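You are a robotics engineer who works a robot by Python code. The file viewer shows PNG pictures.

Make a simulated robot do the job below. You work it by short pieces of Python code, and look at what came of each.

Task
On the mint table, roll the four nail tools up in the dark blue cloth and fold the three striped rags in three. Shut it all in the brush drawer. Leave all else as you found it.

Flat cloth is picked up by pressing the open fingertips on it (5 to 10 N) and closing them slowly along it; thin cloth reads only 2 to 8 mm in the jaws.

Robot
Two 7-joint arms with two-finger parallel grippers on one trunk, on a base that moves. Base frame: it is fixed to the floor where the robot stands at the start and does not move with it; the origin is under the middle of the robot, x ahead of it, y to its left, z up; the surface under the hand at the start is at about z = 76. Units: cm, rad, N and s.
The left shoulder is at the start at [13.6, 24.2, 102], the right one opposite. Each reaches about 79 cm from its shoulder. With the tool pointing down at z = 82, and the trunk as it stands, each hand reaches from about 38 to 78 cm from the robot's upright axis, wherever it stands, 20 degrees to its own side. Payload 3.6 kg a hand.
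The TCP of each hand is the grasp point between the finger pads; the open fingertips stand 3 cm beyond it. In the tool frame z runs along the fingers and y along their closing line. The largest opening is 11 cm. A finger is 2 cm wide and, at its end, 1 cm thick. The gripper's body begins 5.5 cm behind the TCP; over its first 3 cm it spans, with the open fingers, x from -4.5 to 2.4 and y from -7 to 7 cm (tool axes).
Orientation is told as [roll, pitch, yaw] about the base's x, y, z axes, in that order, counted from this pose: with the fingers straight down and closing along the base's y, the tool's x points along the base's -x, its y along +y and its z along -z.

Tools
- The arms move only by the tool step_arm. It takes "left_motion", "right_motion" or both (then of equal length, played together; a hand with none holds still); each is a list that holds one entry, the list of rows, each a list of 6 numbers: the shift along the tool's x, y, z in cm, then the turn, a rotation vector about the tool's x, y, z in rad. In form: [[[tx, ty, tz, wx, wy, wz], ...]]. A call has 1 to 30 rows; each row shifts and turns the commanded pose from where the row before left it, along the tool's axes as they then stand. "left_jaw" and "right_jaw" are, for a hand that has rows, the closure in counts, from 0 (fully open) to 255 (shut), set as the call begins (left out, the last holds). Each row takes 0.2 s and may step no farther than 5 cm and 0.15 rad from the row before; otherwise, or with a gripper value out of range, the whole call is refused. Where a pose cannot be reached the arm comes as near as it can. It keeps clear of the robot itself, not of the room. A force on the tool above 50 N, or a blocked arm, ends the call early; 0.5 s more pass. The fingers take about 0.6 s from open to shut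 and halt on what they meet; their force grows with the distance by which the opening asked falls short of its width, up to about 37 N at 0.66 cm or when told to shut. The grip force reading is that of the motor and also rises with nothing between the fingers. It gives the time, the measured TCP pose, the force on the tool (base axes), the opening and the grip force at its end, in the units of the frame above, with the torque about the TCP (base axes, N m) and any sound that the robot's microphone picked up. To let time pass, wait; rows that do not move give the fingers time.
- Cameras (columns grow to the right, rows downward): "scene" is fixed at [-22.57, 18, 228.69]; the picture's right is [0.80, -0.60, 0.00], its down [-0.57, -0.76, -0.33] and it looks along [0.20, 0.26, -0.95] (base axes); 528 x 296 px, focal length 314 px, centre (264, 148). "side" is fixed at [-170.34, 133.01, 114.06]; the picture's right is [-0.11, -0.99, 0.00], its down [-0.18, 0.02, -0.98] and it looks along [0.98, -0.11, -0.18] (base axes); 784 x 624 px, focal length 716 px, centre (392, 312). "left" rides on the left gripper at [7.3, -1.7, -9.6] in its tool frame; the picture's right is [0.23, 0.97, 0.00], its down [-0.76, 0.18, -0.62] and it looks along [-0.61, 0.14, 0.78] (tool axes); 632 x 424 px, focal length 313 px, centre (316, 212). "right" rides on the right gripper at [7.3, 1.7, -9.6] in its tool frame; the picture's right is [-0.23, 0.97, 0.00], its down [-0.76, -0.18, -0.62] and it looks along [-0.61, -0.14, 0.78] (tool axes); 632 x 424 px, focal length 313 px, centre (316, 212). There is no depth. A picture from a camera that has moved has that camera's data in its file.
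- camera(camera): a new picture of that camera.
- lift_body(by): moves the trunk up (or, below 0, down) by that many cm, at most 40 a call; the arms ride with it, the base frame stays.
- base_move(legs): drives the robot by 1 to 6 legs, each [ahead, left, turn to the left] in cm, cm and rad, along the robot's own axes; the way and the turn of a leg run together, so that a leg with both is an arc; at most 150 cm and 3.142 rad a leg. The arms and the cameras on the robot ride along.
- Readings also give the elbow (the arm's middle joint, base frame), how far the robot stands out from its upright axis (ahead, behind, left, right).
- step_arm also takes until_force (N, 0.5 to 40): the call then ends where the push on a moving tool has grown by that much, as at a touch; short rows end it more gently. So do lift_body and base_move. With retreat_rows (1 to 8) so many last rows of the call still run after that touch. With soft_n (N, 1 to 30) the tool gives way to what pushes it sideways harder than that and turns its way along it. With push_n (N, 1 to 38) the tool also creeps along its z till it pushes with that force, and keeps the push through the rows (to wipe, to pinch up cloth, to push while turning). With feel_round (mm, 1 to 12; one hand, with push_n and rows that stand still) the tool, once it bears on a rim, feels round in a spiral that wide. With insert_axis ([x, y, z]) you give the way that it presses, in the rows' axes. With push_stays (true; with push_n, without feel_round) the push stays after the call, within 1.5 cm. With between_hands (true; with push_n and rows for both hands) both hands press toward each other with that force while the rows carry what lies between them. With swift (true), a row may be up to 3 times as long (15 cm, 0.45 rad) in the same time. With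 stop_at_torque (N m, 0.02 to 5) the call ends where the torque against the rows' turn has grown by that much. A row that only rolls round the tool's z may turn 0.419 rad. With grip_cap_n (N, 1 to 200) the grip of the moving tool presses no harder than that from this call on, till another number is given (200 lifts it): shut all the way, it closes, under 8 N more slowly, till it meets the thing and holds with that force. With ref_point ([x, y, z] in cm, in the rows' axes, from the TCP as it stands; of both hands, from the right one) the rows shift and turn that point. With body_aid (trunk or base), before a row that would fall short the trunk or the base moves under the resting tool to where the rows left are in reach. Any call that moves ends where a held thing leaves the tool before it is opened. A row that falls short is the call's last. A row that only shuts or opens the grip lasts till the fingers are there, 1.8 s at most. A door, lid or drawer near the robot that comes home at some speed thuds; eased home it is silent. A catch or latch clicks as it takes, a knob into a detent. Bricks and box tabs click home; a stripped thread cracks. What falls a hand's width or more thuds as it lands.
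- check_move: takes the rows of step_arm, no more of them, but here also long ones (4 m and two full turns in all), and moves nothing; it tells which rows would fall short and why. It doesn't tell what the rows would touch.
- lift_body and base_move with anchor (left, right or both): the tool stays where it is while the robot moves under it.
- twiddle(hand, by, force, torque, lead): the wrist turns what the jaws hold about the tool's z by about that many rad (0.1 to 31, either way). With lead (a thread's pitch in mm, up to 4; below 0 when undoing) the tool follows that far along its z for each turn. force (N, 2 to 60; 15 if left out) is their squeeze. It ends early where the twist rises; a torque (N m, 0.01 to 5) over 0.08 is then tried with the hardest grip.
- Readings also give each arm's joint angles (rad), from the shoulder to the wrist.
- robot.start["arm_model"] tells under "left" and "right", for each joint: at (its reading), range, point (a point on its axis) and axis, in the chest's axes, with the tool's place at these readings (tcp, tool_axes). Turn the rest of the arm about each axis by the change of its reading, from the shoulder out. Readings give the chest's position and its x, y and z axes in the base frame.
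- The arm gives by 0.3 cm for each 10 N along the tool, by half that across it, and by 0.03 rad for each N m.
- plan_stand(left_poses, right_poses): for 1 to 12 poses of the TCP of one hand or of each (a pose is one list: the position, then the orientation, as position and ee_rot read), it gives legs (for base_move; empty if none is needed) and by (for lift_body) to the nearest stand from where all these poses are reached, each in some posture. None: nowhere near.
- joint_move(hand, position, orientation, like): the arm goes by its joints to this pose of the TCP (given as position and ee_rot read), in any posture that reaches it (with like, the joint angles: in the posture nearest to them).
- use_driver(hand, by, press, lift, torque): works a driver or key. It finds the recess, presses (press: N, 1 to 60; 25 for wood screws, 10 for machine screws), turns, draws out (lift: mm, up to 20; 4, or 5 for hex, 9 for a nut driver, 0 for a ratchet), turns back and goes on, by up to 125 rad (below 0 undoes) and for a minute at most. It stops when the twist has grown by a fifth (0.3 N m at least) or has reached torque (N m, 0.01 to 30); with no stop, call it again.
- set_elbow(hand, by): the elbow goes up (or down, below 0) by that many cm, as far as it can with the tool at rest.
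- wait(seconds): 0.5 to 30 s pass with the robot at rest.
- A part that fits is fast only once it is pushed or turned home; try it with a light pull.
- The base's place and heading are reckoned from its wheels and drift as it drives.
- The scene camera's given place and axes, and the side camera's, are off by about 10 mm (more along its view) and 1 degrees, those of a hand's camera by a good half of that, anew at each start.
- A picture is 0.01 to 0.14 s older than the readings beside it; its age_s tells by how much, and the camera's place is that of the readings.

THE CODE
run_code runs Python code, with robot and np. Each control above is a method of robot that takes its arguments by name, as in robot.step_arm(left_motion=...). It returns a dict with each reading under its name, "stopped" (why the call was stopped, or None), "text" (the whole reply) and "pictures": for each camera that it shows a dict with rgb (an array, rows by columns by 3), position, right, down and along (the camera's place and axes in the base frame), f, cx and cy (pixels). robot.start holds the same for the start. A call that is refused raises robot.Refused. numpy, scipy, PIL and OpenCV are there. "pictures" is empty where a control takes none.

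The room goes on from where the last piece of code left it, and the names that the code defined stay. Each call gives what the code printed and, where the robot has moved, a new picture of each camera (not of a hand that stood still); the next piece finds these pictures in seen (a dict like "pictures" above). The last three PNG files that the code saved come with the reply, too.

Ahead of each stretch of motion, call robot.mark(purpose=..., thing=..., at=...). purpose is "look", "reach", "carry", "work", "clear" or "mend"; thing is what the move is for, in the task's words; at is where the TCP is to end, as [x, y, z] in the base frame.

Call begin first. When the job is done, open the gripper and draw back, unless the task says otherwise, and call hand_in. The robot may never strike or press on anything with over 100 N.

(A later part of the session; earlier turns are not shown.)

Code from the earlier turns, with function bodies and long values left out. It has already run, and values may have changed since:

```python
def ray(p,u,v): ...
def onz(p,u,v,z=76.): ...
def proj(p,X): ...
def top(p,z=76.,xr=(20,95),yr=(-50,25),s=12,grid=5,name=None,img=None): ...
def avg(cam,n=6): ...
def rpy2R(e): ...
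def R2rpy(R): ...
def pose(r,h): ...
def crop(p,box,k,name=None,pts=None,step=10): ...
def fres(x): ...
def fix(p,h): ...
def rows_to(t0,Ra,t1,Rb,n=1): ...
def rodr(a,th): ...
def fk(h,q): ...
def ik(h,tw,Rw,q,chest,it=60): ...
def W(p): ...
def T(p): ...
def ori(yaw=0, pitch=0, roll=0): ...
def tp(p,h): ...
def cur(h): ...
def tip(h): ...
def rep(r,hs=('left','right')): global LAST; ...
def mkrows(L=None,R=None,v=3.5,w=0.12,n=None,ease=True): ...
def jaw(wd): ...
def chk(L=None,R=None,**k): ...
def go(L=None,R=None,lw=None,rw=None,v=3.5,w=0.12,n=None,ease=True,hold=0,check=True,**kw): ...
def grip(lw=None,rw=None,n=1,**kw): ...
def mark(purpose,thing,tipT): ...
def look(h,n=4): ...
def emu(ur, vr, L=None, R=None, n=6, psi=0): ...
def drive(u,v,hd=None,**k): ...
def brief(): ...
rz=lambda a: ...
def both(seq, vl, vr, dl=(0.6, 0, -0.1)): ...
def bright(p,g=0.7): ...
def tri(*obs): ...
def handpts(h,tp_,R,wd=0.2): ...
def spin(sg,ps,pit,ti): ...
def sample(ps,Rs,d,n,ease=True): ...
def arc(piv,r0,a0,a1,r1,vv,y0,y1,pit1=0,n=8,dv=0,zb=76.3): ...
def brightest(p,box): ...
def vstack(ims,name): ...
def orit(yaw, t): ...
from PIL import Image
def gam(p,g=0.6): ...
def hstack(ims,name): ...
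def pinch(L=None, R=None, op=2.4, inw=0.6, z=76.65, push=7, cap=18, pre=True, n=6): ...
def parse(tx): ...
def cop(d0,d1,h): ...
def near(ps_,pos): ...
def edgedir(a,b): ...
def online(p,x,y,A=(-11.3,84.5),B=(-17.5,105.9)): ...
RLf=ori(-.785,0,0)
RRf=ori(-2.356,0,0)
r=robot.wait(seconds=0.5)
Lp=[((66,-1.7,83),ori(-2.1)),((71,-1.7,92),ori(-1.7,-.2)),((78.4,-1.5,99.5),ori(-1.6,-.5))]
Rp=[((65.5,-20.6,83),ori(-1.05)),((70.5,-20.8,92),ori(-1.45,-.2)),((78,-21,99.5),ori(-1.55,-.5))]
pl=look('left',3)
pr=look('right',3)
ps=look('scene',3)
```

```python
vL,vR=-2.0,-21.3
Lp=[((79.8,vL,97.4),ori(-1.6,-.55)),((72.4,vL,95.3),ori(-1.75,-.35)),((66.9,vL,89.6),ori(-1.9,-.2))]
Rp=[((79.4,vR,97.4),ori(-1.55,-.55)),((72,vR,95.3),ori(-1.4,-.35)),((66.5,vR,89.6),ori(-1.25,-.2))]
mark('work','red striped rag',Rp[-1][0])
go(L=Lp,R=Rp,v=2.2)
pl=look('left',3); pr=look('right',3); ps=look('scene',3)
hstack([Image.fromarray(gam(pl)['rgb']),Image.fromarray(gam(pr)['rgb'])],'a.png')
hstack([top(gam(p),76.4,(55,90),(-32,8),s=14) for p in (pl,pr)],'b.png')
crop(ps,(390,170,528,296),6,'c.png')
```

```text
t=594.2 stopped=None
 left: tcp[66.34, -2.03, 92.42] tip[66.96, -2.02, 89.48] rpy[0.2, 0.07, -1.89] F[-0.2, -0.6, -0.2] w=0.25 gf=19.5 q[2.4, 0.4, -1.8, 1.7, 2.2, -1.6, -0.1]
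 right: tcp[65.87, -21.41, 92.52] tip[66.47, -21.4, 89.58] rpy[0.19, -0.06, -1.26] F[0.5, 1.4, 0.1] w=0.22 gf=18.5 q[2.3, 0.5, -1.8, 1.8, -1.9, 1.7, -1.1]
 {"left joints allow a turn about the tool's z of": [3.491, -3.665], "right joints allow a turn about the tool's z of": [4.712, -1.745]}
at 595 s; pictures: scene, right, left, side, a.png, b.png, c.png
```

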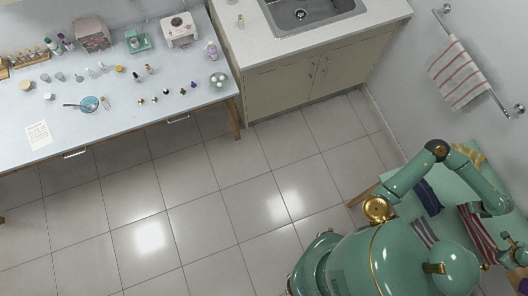

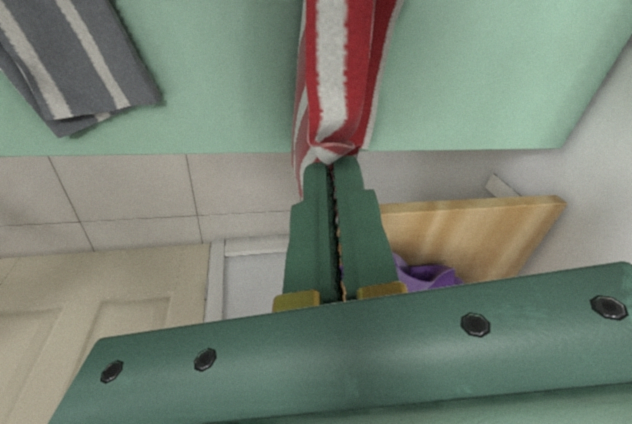

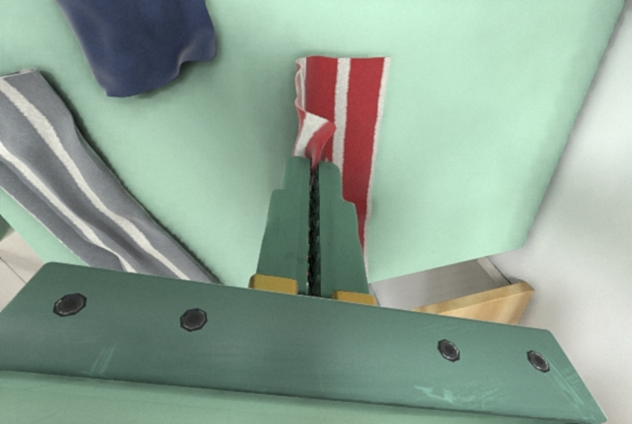

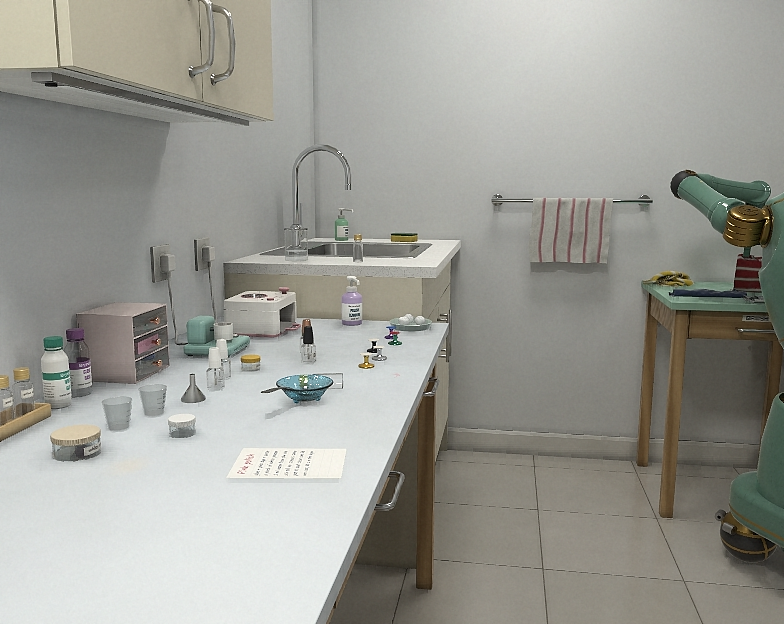

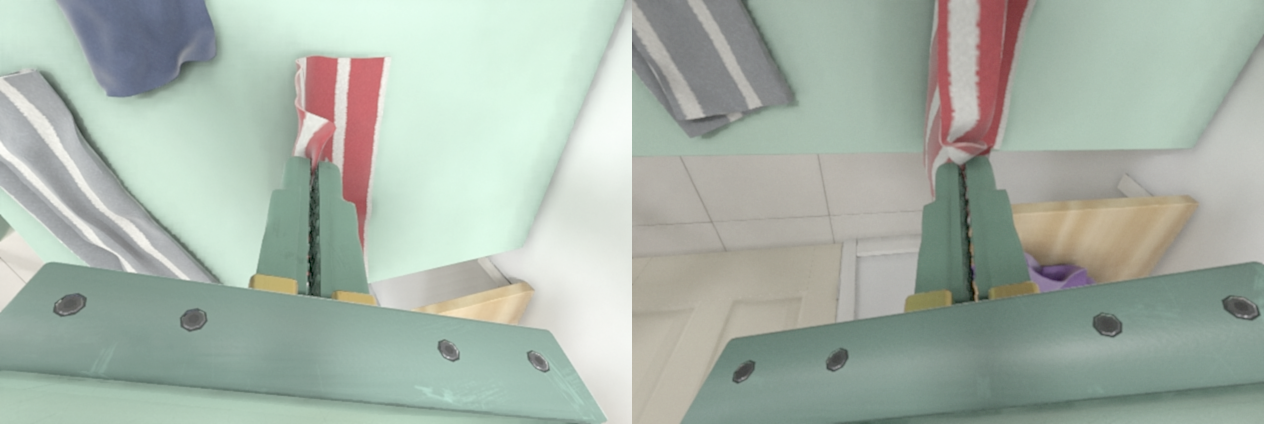

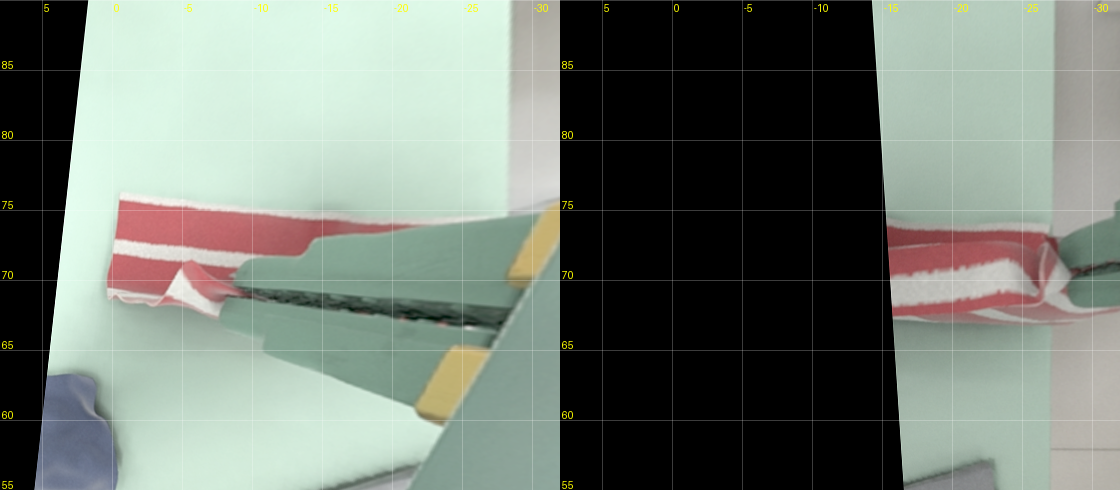

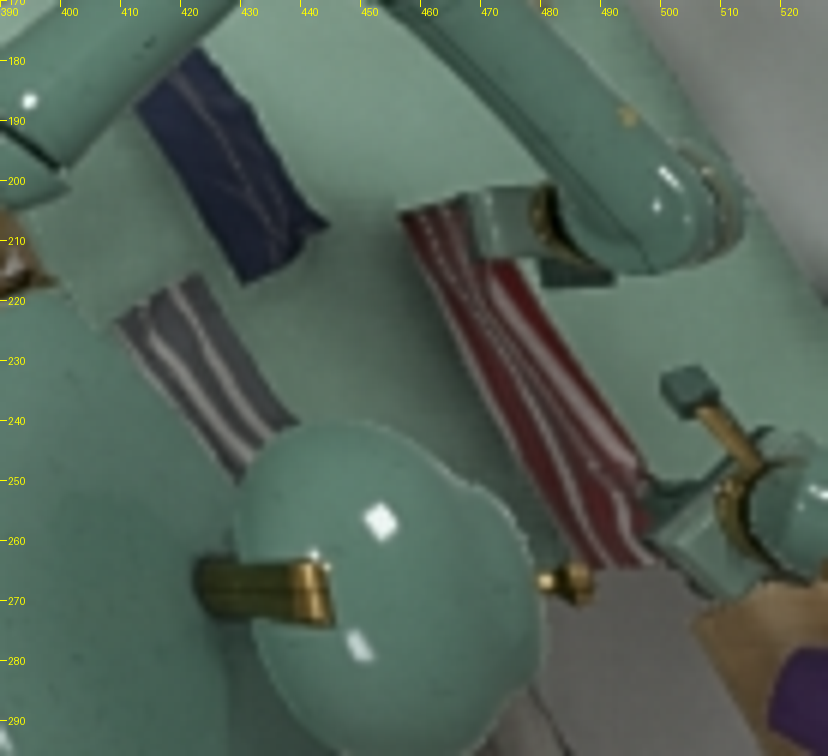

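```python
vL,vR=-2.2,-21.2
Lp=[((61.8,vL,84.6),ori(-2.0,-.05)),((59.3,vL,81.3),ori(-1.7,0)),((60.6,vL-.1,80.0),ori(-1.15)),((62.6,vL-.1,78.1),ori(-.7))]
Rp=[((61.3,vR,84.3),ori(-1.15,-.05)),((58.7,vR,81.0),ori(-1.45,0)),((59.9,vR+.1,79.9),ori(-2.0)),((61.8,vR+.1,78.1),ori(-2.45))]
mark('work','red striped rag',Rp[-1][0])
go(L=Lp,R=Rp,v=2.2,w=0.13)
pl=look('left',3); pr=look('right',3); ps=look('scene',3)
hstack([Image.fromarray(gam(pl)['rgb']),Image.fromarray(gam(pr)['rgb'])],'a.png')
hstack([top(gam(p),76.6,(52,78),vr,s=22,grid=2) for p,vr in ((pl,(-18,8)),(pr,(-30,-4)))],'b.png')
crop(ps,(390,170,528,296),6,'c.png')
```

```text
t=598.2 stopped=None
 left: tcp[62.6, -2.32, 81.15] tip[62.59, -2.31, 78.15] rpy[0.0, 0.0, -0.71] F[0.0, 0.0, 0.3] w=0.25 gf=18.7 q[2.3, 0.4, -2.1, 1.8, 2.3, -1.3, 0.9]
 right: tcp[61.76, -21.12, 81.11] tip[61.76, -21.13, 78.11] rpy[0.0, -0.0, -2.44] F[0.3, 0.6, 0.2] w=0.22 gf=18.4 q[2.0, 0.5, -1.8, 1.8, -2.0, 1.7, 0.1]
 {"left joints allow a turn about the tool's z of": [4.712, -2.443], "right joints allow a turn about the tool's z of": [3.316, -3.142]}
at 598 s; pictures: scene, right, left, side, a.png, b.png, c.png
```

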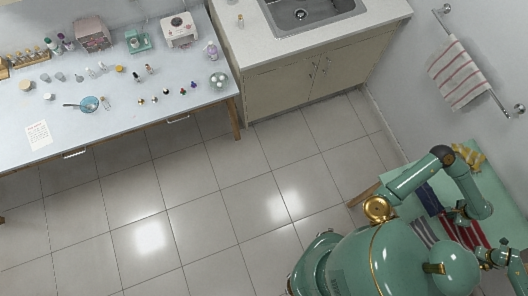

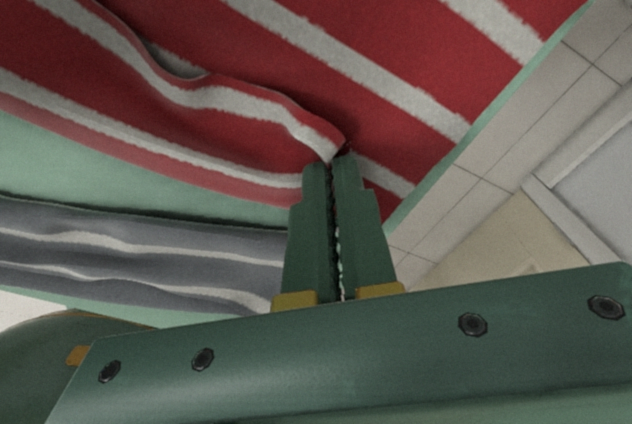

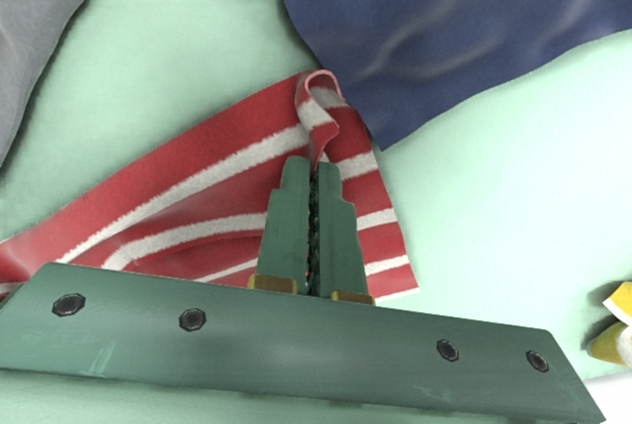

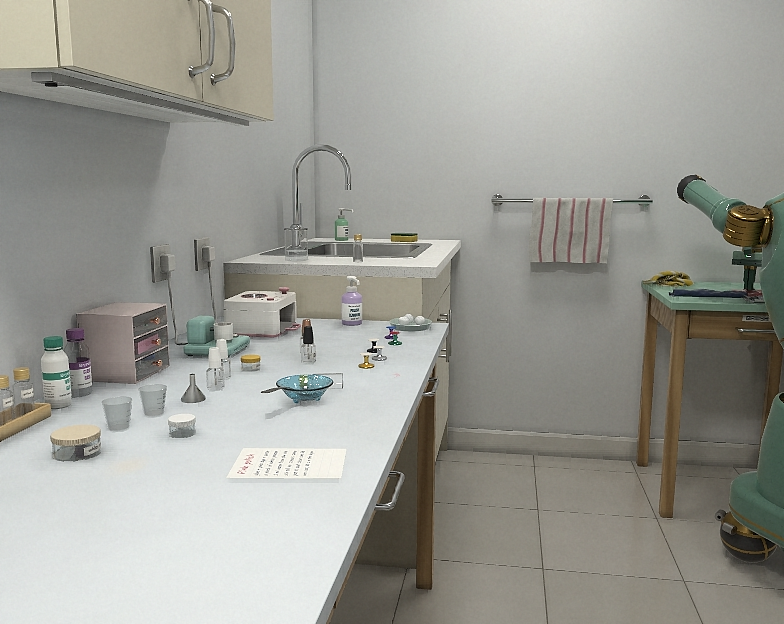

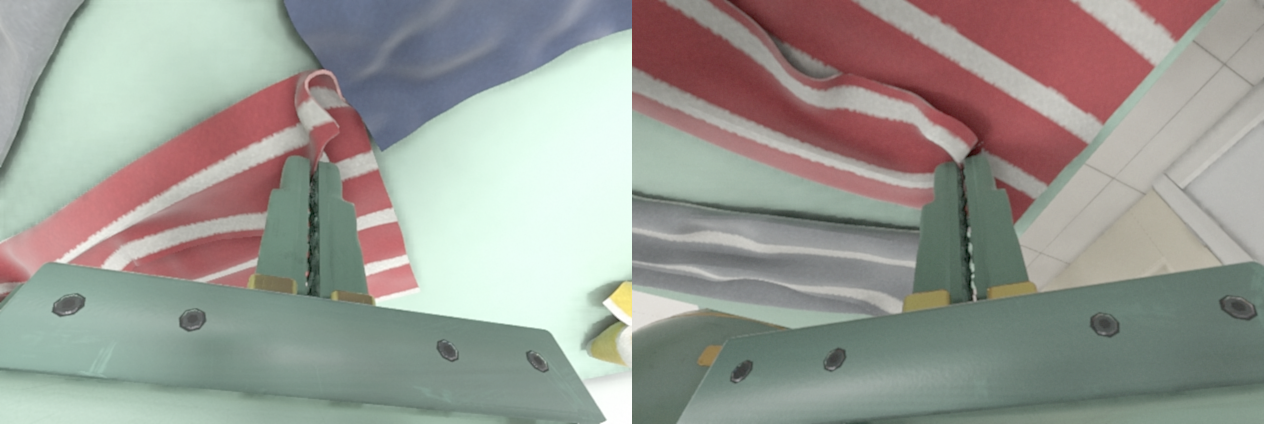

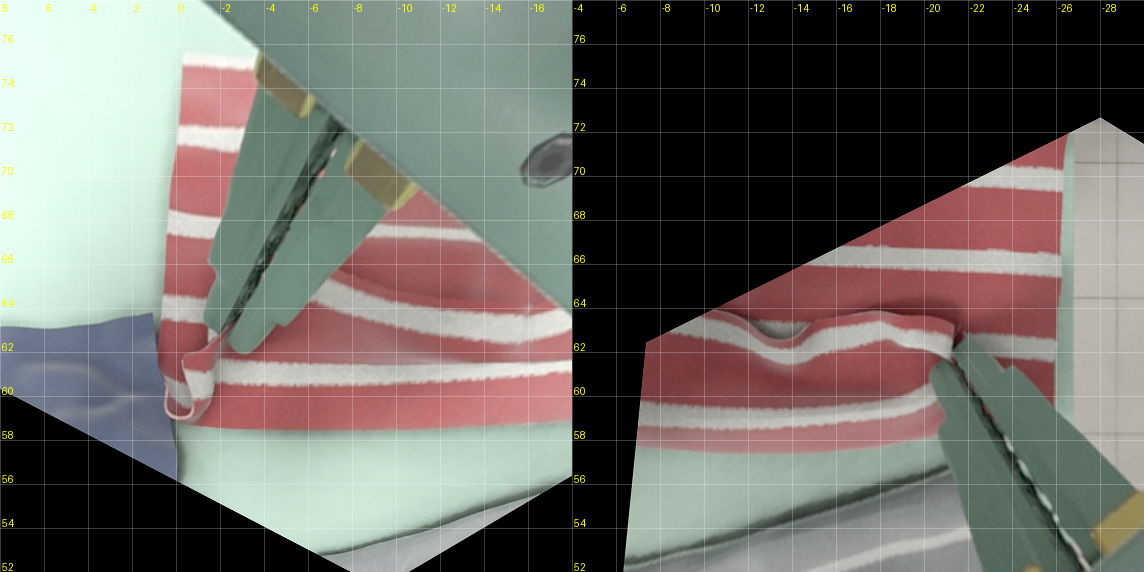

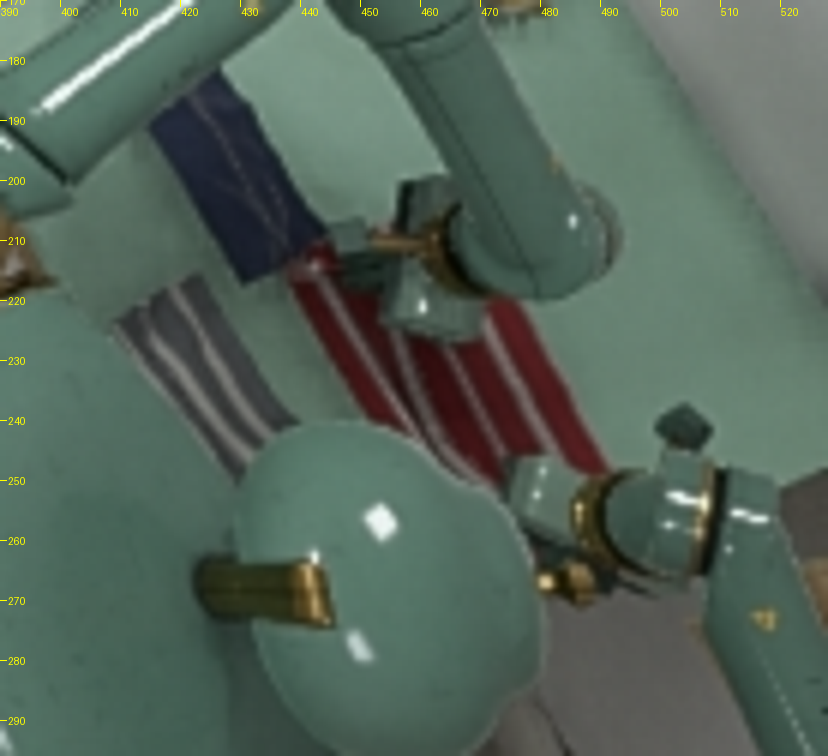

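```python
go(L=[((64.0,-2.3,77.5),None)],R=[((62.2,-21.3,77.5),None)],n=2,ease=False,check=False)
mark('clear','red striped rag',(67,0.5,78))
go(L=[((64.7,-1.6,77.5),None)],R=[((62.9,-22,77.5),None)],lw=2.2,rw=2.2,n=3,ease=False,check=False,grip_cap_n=200)
mark('reach','red striped rag',(73.4,-2.5,81))
go(L=[((67.2,0.2,77.6),ori(-.75)),((70,-0.3,80.5),RLf),((73,-2.4,81.5),RLf)],R=[((65.4,-24.2,77.6),ori(-2.4)),((68,-24.5,80.5),RRf),((71.2,-24.2,81.5),RRf)],lw=3.6,rw=3.6,v=2.2)
pl=look('left',3); pr=look('right',3); ps=look('scene',3)
hstack([Image.fromarray(gam(pl)['rgb']),Image.fromarray(gam(pr)['rgb'])],'a.png')
hstack([top(gam(p),76.5,(54,80),vr,s=22,grid=2) for p,vr in ((pl,(-18,8)),(pr,(-30,-4)))],'b.png')
crop(ps,(390,170,528,296),6,'c.png')
```

```text
t=599.0 stopped=None
 left: tcp[64.0, -2.3, 80.53] tip[63.99, -2.29, 77.53] rpy[0.0, 0.0, -0.71] F[-0.2, -0.1, 0.1] w=0.25 gf=19.3 q[2.3, 0.3, -2.1, 1.7, 2.3, -1.3, 0.9]
 right: tcp[62.2, -21.21, 80.53] tip[62.19, -21.22, 77.53] rpy[-0.0, -0.0, -2.45] F[-0.1, 0.4, 0.2] w=0.22 gf=19.2 q[2.0, 0.5, -1.8, 1.8, -2.0, 1.7, 0.1]
 {"left joints allow a turn about the tool's z of": [4.712, -2.443], "right joints allow a turn about the tool's z of": [3.316, -3.142]}
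t=599.9 stopped=None
 left: tcp[64.73, -1.55, 80.47] tip[64.72, -1.55, 77.47] rpy[-0.0, 0.0, -0.71] F[0.3, 0.1, 0.3] w=2.26 gf=0.0 q[2.3, 0.4, -2.1, 1.7, 2.3, -1.3, 0.8]
 right: tcp[62.95, -21.96, 80.5] tip[62.93, -21.96, 77.5] rpy[-0.0, -0.0, -2.45] F[0.0, 0.3, 0.1] w=2.23 gf=0.1 q[2.0, 0.5, -1.8, 1.8, -2.0, 1.7, 0.1]
 {"left joints allow a turn about the tool's z of": [4.538, -2.443], "right joints allow a turn about the tool's z of": [3.316, -3.142]}
t=601.9 stopped=None
 left: tcp[72.89, -2.41, 84.52] tip[72.9, -2.41, 81.52] rpy[0.0, 0.0, -0.78] F[-0.2, 0.7, 0.2] w=3.56 gf=0.1 q[2.2, 0.2, -2.1, 1.3, 2.5, -1.5, 0.6]
 right: tcp[71.2, -24.26, 84.52] tip[71.21, -24.25, 81.52] rpy[0.0, 0.0, -2.36] F[-0.1, 0.4, 0.0] w=3.63 gf=0.2 q[2.1, 0.4, -1.8, 1.4, -1.9, 1.7, -0.4]
 {"left joints allow a turn about the tool's z of": [4.189, -2.793], "right joints allow a turn about the tool's z of": [3.84, -2.618]}
at 602 s; pictures: scene, right, left, side, a.png, b.png, c.png
```

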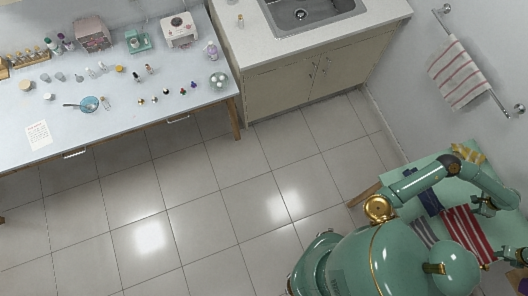

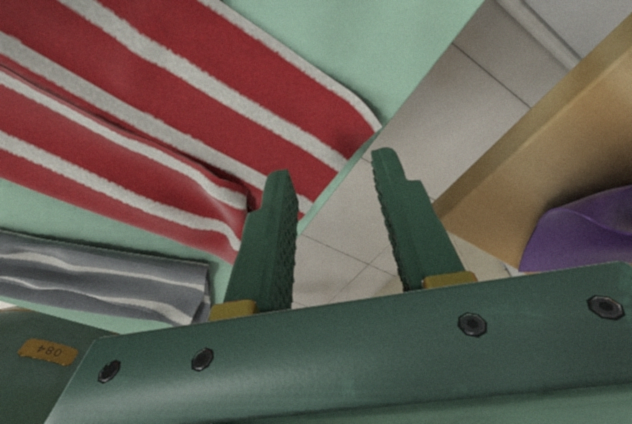

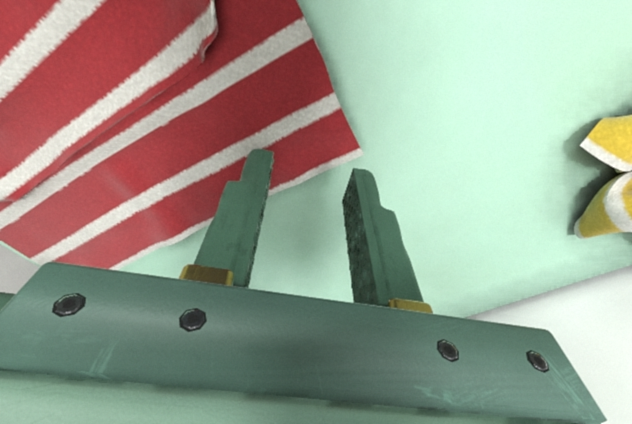

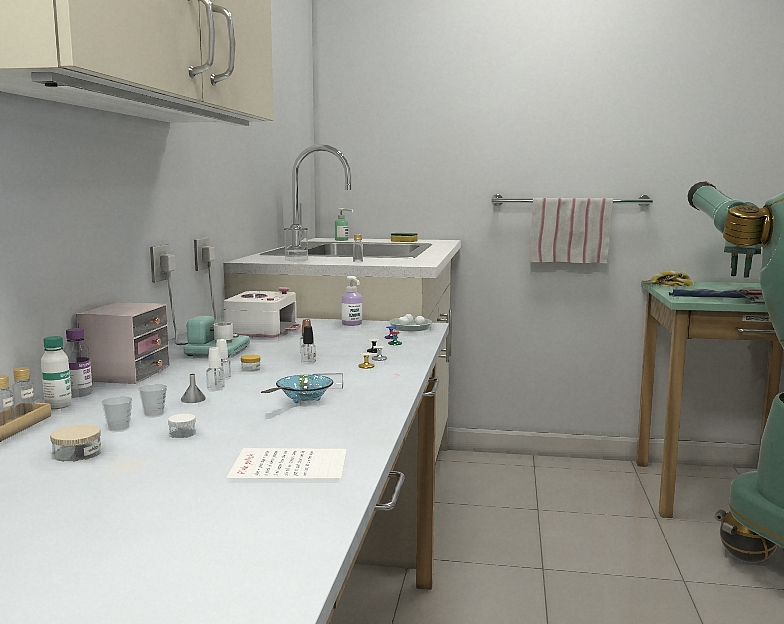

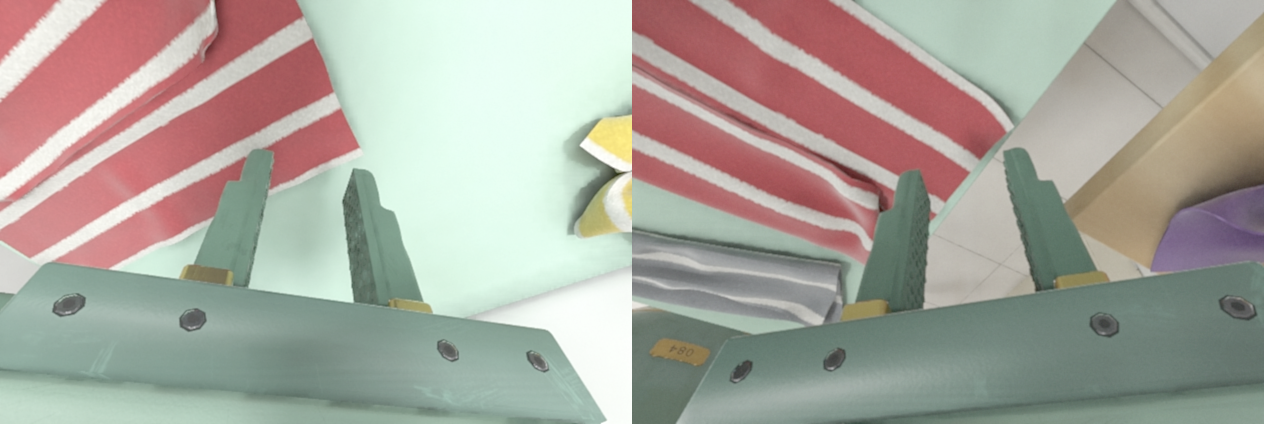

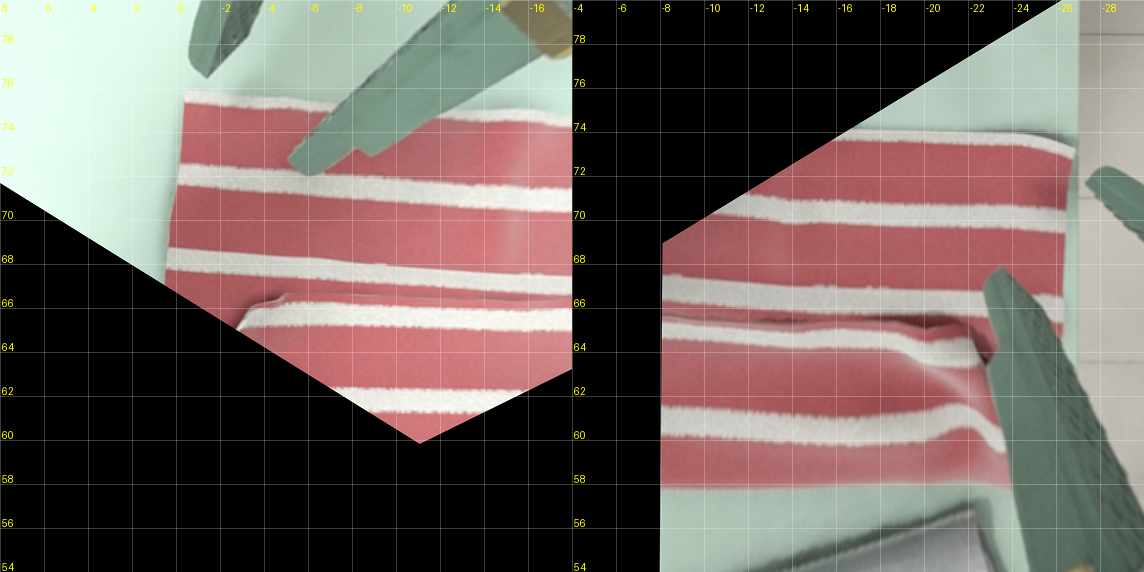

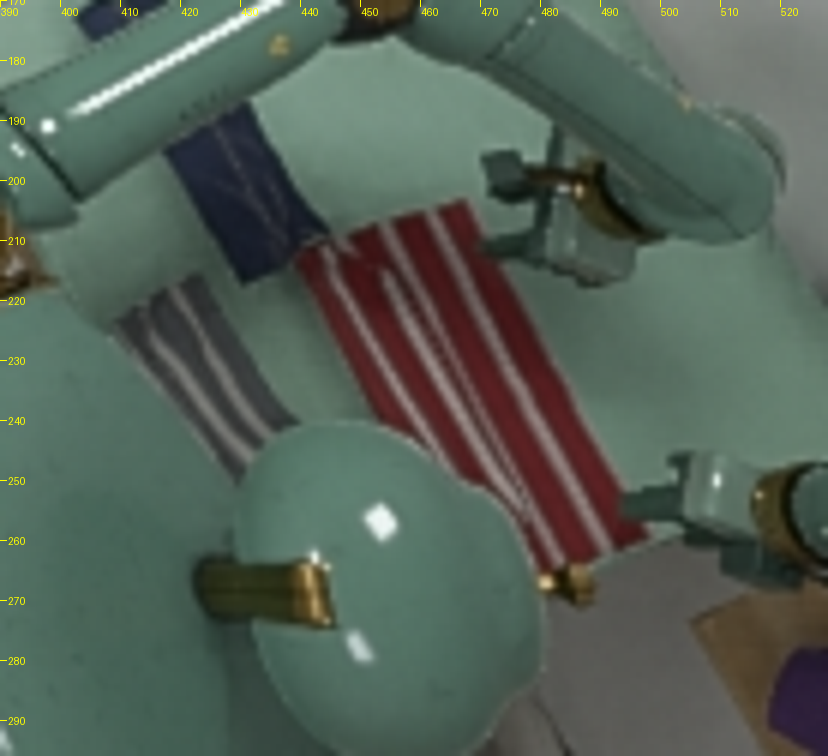

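```python
mark('reach','red striped rag',(73.55,-2.65,76.65))
pinch(L=((73.55,-2.65),RLf,(-1,-1)),R=((71.6,-24.4),RRf,(-1,1)),op=3.6,inw=0.6,push=8,pre=True)
r=robot.wait(seconds=0.5); rep(r,['left','right'])
pl=look('left',3); pr=look('right',3)
hstack([Image.fromarray(gam(pl)['rgb']),Image.fromarray(gam(pr)['rgb'])],'a.png')
hstack([top(gam(p),76.5,(54,80),vr,s=22,grid=2) for p,vr in ((pl,(-18,8)),(pr,(-30,-4)))],'b.png')
```

```text
t=603.2 stopped=None
 left: tcp[73.63, -2.66, 79.65] tip[73.63, -2.66, 76.65] rpy[0.0, 0.0, -0.79] F[0.2, 0.6, 0.8] w=3.56 gf=0.1 q[2.1, 0.2, -2.1, 1.2, 2.4, -1.5, 0.5]
 right: tcp[71.6, -24.45, 79.63] tip[71.6, -24.44, 76.63] rpy[0.0, 0.0, -2.36] F[0.5, 0.4, 0.3] w=3.63 gf=0.1 q[2.0, 0.4, -1.8, 1.4, -1.9, 1.6, -0.3]
 {"left joints allow a turn about the tool's z of": [3.84, -2.793], "right joints allow a turn about the tool's z of": [3.665, -2.618]}
t=603.9 stopped=None
 left: tcp[73.62, -2.63, 79.47] tip[73.63, -2.62, 76.47] rpy[0.0, -0.0, -0.79] F[1.0, -0.0, 5.4] w=3.56 gf=0.2 q[2.1, 0.2, -2.1, 1.2, 2.4, -1.4, 0.5]
 right: tcp[71.55, -24.4, 79.45] tip[71.57, -24.39, 76.45] rpy[0.0, 0.01, -2.36] F[-1.4, -1.0, 10.5] w=3.63 gf=0.5 q[2.0, 0.4, -1.8, 1.4, -1.9, 1.6, -0.3]
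 {'left_mean force': [0.51, 0.3, 3.44], 'right_mean force': [0.43, -0.45, 3.8], "left joints allow a turn about the tool's z of": [3.84, -2.793], "right joints allow a turn about the tool's z of": [3.665, -2.618]}
t=606.4 stopped=None
 left: tcp[73.22, -3.06, 79.49] tip[73.24, -3.06, 76.49] rpy[0.01, -0.0, -0.79] F[1.9, -0.1, 9.4] w=0.19 gf=19.3 q[2.1, 0.2, -2.1, 1.2, 2.4, -1.4, 0.5]
 right: tcp[71.14, -23.9, 79.43] tip[71.15, -23.9, 76.43] rpy[0.0, 0.0, -2.35] F[-0.0, 1.1, 8.6] w=0.25 gf=19.2 q[2.0, 0.4, -1.8, 1.4, -1.9, 1.6, -0.3]
 {'left_mean force': [1.22, -0.28, 8.15], 'right_mean force': [0.53, 0.45, 7.89], "left joints allow a turn about the tool's z of": [3.84, -2.793], "right joints allow a turn about the tool's z of": [3.665, -2.618]}
t=606.9 stopped=None
 left: tcp[73.22, -3.06, 79.49] tip[73.24, -3.06, 76.49] rpy[0.01, -0.0, -0.79] F[1.6, 0.0, 8.9] w=0.19 gf=19.6 q[2.1, 0.2, -2.1, 1.2, 2.4, -1.4, 0.5]
 right: tcp[71.14, -23.91, 79.43] tip[71.16, -23.91, 76.43] rpy[0.0, 0.0, -2.35] F[0.1, 1.0, 9.0] w=0.25 gf=19.2 q[2.0, 0.4, -1.8, 1.4, -1.9, 1.6, -0.3]
 {'left_mean force': [1.63, -0.53, 8.97], 'right_mean force': [0.26, 0.84, 9.0]}
at 607 s; pictures: scene, right, left, side, a.png, b.png
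```

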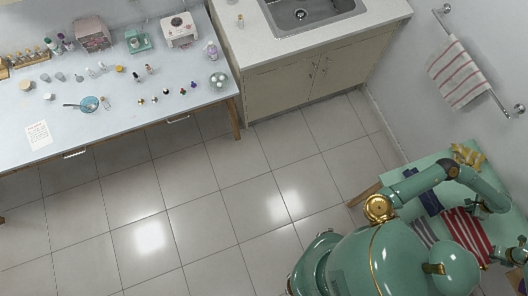

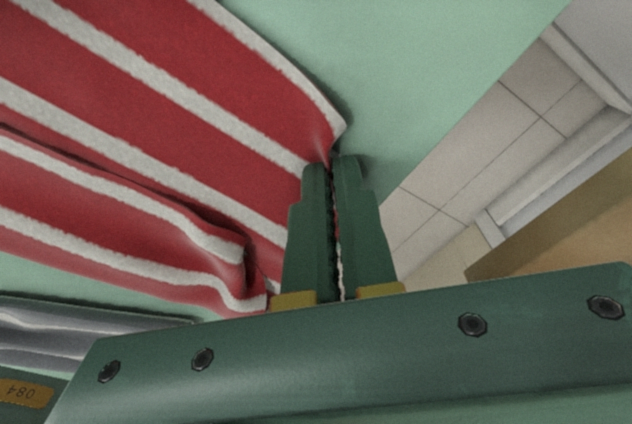

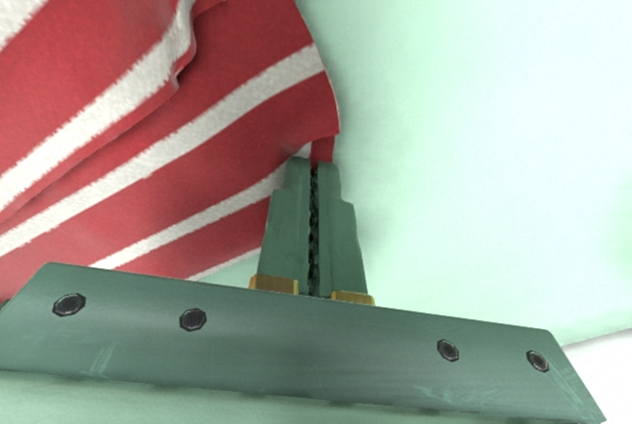

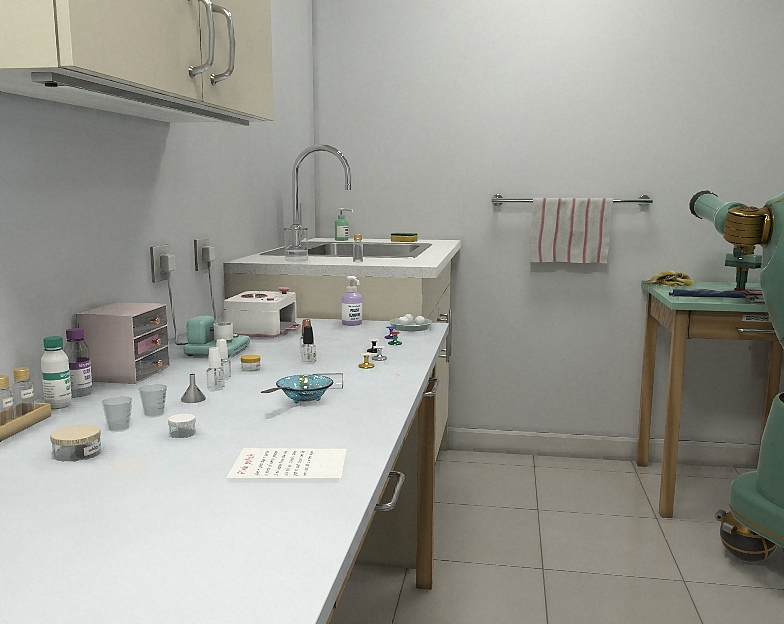

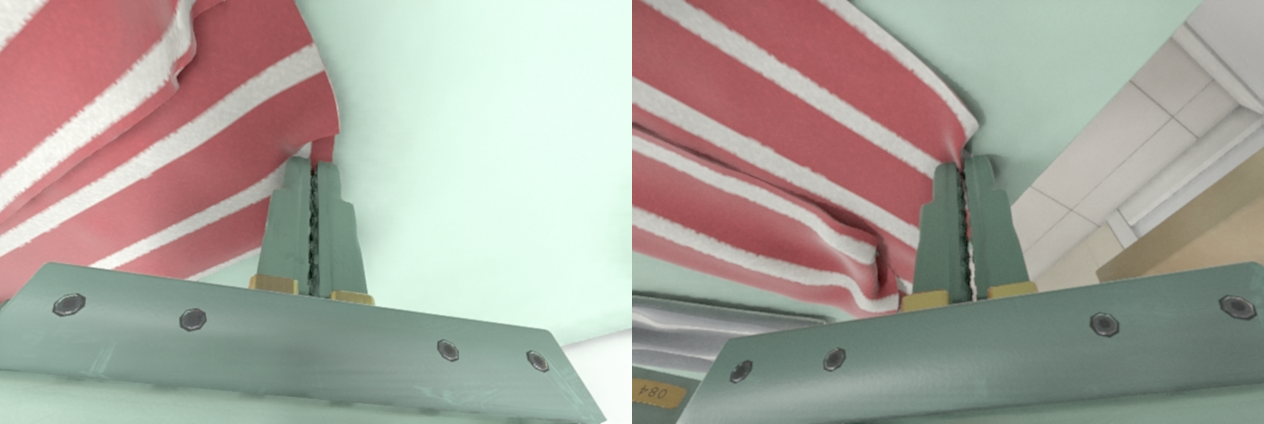

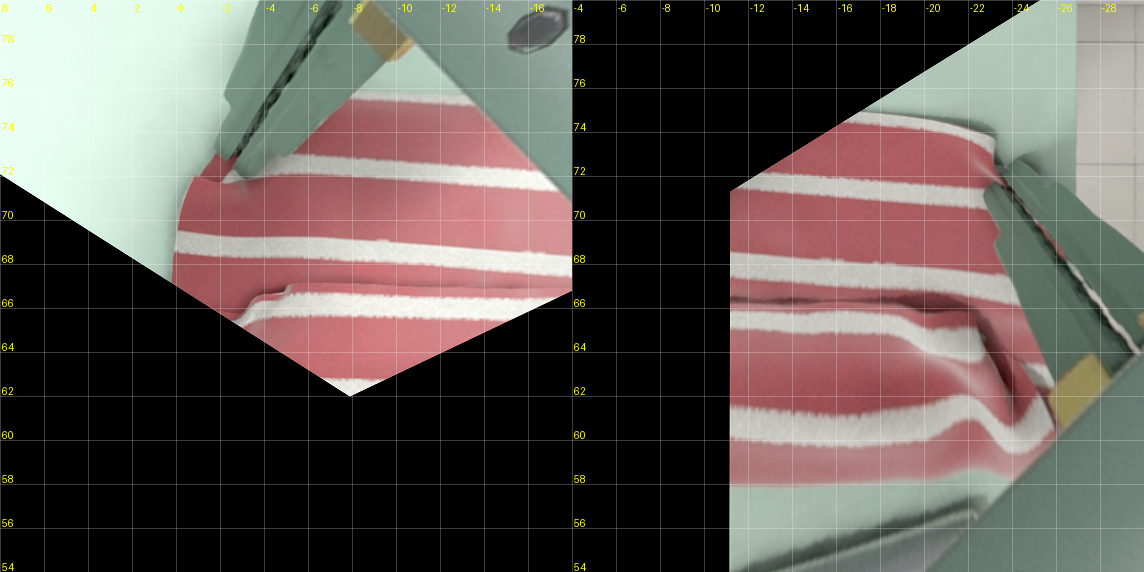

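```python
Lp=[((72.5,-3.3,78.8),ori(-1.05)),((69.7,-3.5,80.4),ori(-1.6)),((67.2,-3.4,79.9),ori(-2.15)),((65.9,-3.3,78.7),ori(-2.45))]
Rp=[((70.5,-23.4,78.8),ori(-2.1)),((67.9,-22.9,80.4),ori(-1.55)),((65.5,-22.6,79.9),ori(-1.0)),((64.3,-22.5,78.7),ori(-.7))]
mark('work','red striped rag',Rp[-1][0])
go(L=Lp,R=Rp,v=2,w=0.13)
pl=look('left',3); pr=look('right',3); ps=look('scene',3)
hstack([Image.fromarray(gam(pl)['rgb']),Image.fromarray(gam(pr)['rgb'])],'a.png')
hstack([top(gam(p),76.8,(52,76),vr,s=22,grid=2) for p,vr in ((pl,(-18,8)),(pr,(-30,-4)))],'b.png')
crop(ps,(390,170,528,296),6,'c.png')
```

```text
t=610.1 stopped=None
 left: tcp[65.86, -3.34, 81.34] tip[65.83, -3.34, 78.34] rpy[-0.0, -0.01, -2.45] F[0.7, -0.0, 0.3] w=0.19 gf=19.0 q[2.0, 0.4, -1.8, 1.6, 2.2, -1.7, -0.7]
 right: tcp[64.37, -22.53, 81.34] tip[64.35, -22.54, 78.34] rpy[-0.01, 0.0, -0.7] F[0.2, 0.3, 0.2] w=0.25 gf=19.2 q[2.1, 0.5, -1.9, 1.7, -1.8, 1.6, -1.7]
 {"left joints allow a turn about the tool's z of": [2.793, -4.363], "right joints allow a turn about the tool's z of": [5.236, -1.222]}
at 610 s; pictures: scene, right, left, side, a.png, b.png, c.png
```

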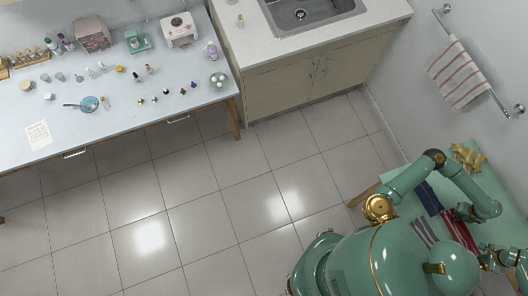

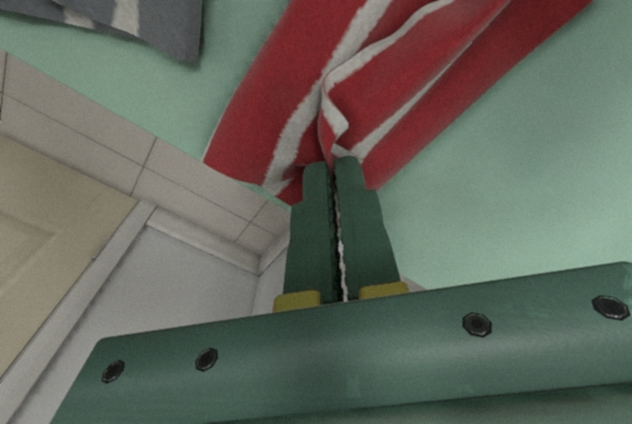

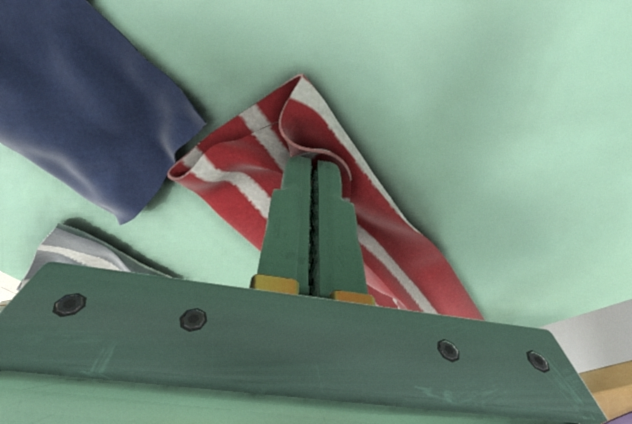

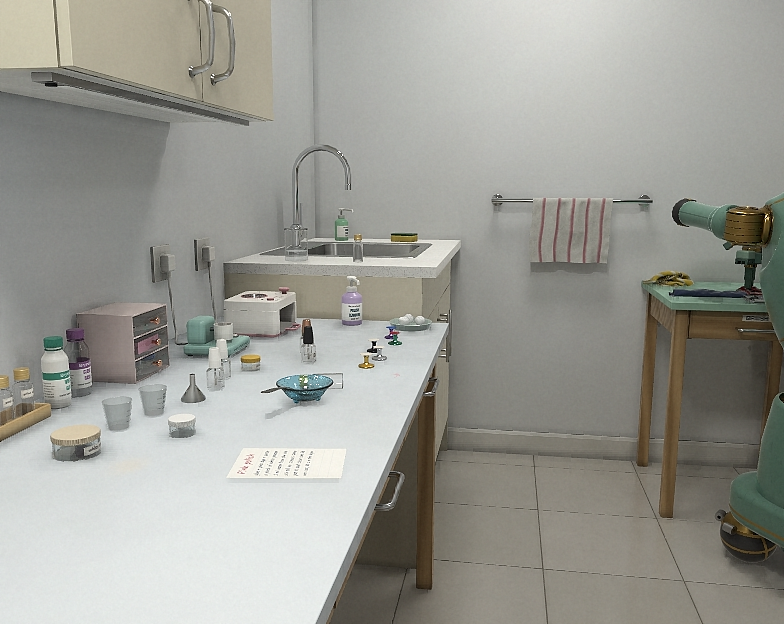

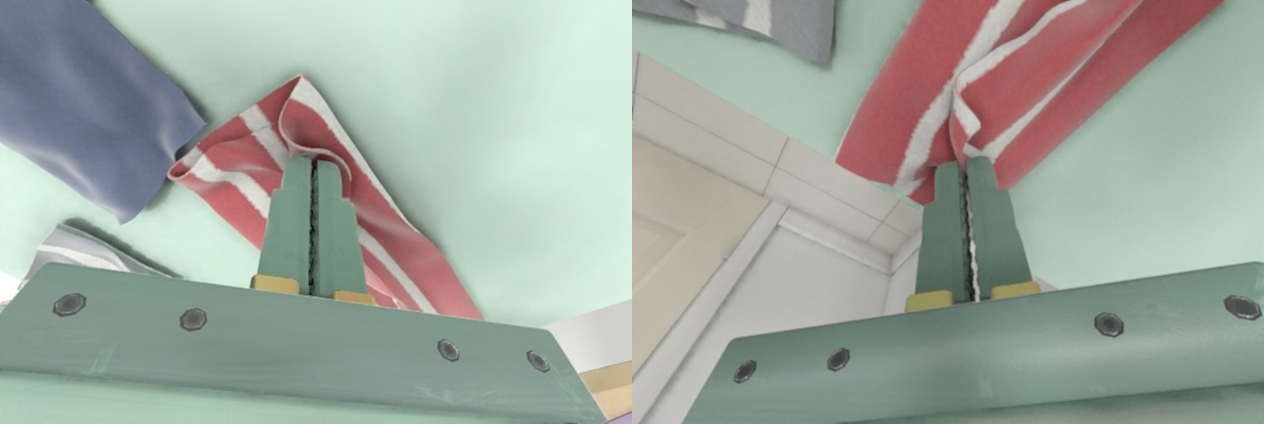

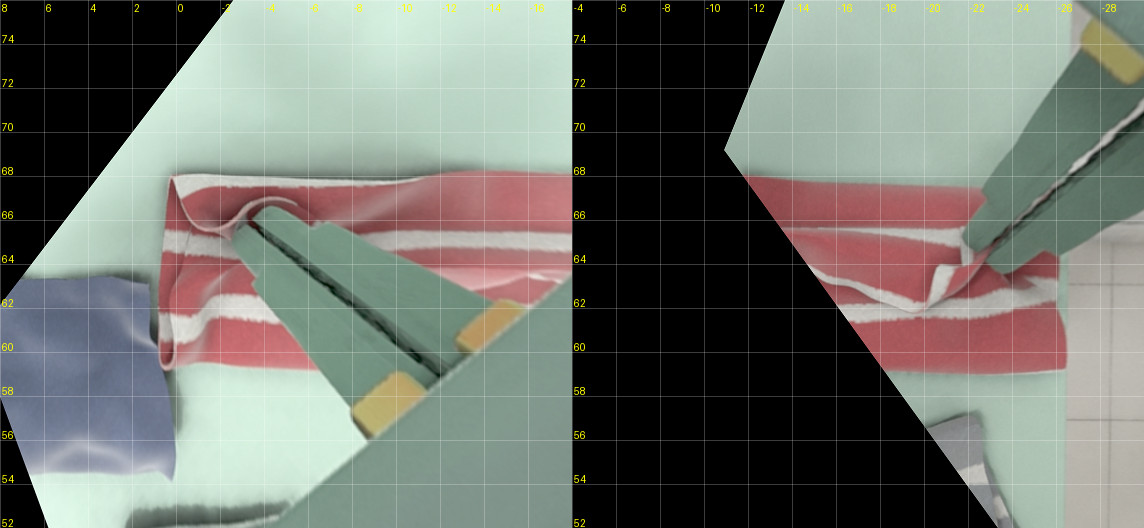

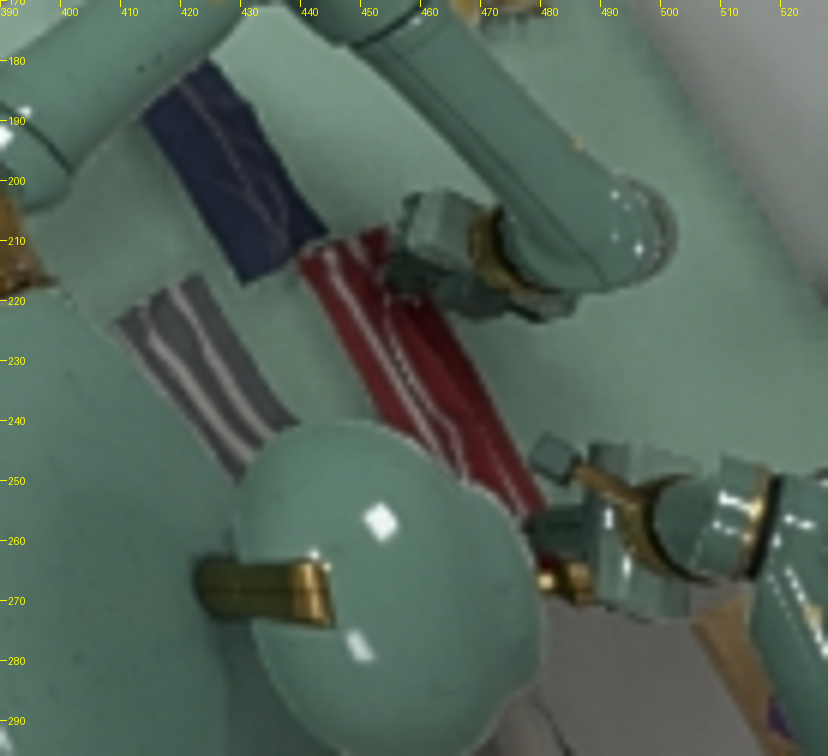

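```python
go(L=[((64.7,-3.0,79.0),None)],R=[((63.4,-22.7,79.0),None)],n=2,ease=False,check=False)
mark('clear','red striped rag',(61,2,84))
go(L=[((63.6,-1.9,79.0),None)],R=[((62.3,-23.8,79.0),None)],lw=3.6,rw=3.6,n=3,ease=False,check=False,grip_cap_n=200)
go(L=[((61.8,-0.6,79.0),None),((61,0.5,85),None)],R=[((60.4,-25.2,79.0),None),((60,-26,85),None)],v=2.2)
pl=look('left',3); pr=look('right',3); ps=look('scene',3)
hstack([Image.fromarray(gam(pl)['rgb']),Image.fromarray(gam(pr)['rgb'])],'a.png')
hstack([top(gam(p),76.8,(52,76),vr,s=22,grid=2) for p,vr in ((pl,(-18,8)),(pr,(-30,-4)))],'b.png')
crop(ps,(390,130,528,296),6,'c.png')
```

```text
t=611.0 stopped=None
 left: tcp[64.77, -3.04, 82.02] tip[64.74, -3.06, 79.02] rpy[-0.0, -0.01, -2.45] F[0.3, 0.2, 0.5] w=0.19 gf=19.4 q[2.0, 0.4, -1.8, 1.7, 2.2, -1.7, -0.7]
 right: tcp[63.35, -22.74, 82.03] tip[63.33, -22.75, 79.03] rpy[-0.01, 0.0, -0.7] F[0.0, 0.3, -0.2] w=0.25 gf=19.0 q[2.2, 0.5, -1.9, 1.8, -1.8, 1.6, -1.7]
 {"left joints allow a turn about the tool's z of": [2.967, -4.189], "right joints allow a turn about the tool's z of": [5.236, -1.222]}
t=612.1 stopped=None
 left: tcp[63.59, -1.89, 81.93] tip[63.56, -1.9, 78.93] rpy[-0.0, -0.01, -2.45] F[0.3, 0.2, 0.5] w=3.56 gf=0.0 q[2.0, 0.5, -1.8, 1.7, 2.2, -1.7, -0.7]
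 right: tcp[62.27, -23.73, 81.98] tip[62.25, -23.74, 78.98] rpy[-0.01, 0.0, -0.7] F[0.4, 0.4, 0.2] w=3.56 gf=0.2 q[2.2, 0.5, -1.9, 1.8, -1.9, 1.6, -1.7]
 {"left joints allow a turn about the tool's z of": [2.967, -4.189], "right joints allow a turn about the tool's z of": [5.236, -1.222]}
t=613.6 stopped=None
 left: tcp[61.02, 0.58, 87.99] tip[60.99, 0.56, 84.99] rpy[-0.0, -0.01, -2.45] F[0.2, 0.7, 0.0] w=3.56 gf=0.0 q[2.2, 0.6, -1.8, 1.9, 2.4, -1.8, -0.6]
 right: tcp[60.08, -26.03, 87.97] tip[60.06, -26.05, 84.97] rpy[-0.01, 0.0, -0.7] F[0.2, 0.4, -0.2] w=3.56 gf=0.0 q[2.3, 0.6, -1.9, 1.9, -1.8, 1.7, -1.7]
 {"left joints allow a turn about the tool's z of": [3.142, -4.189], "right joints allow a turn about the tool's z of": [5.236, -1.222]}
at 614 s; pictures: scene, right, left, side, a.png, b.png, c.png
```

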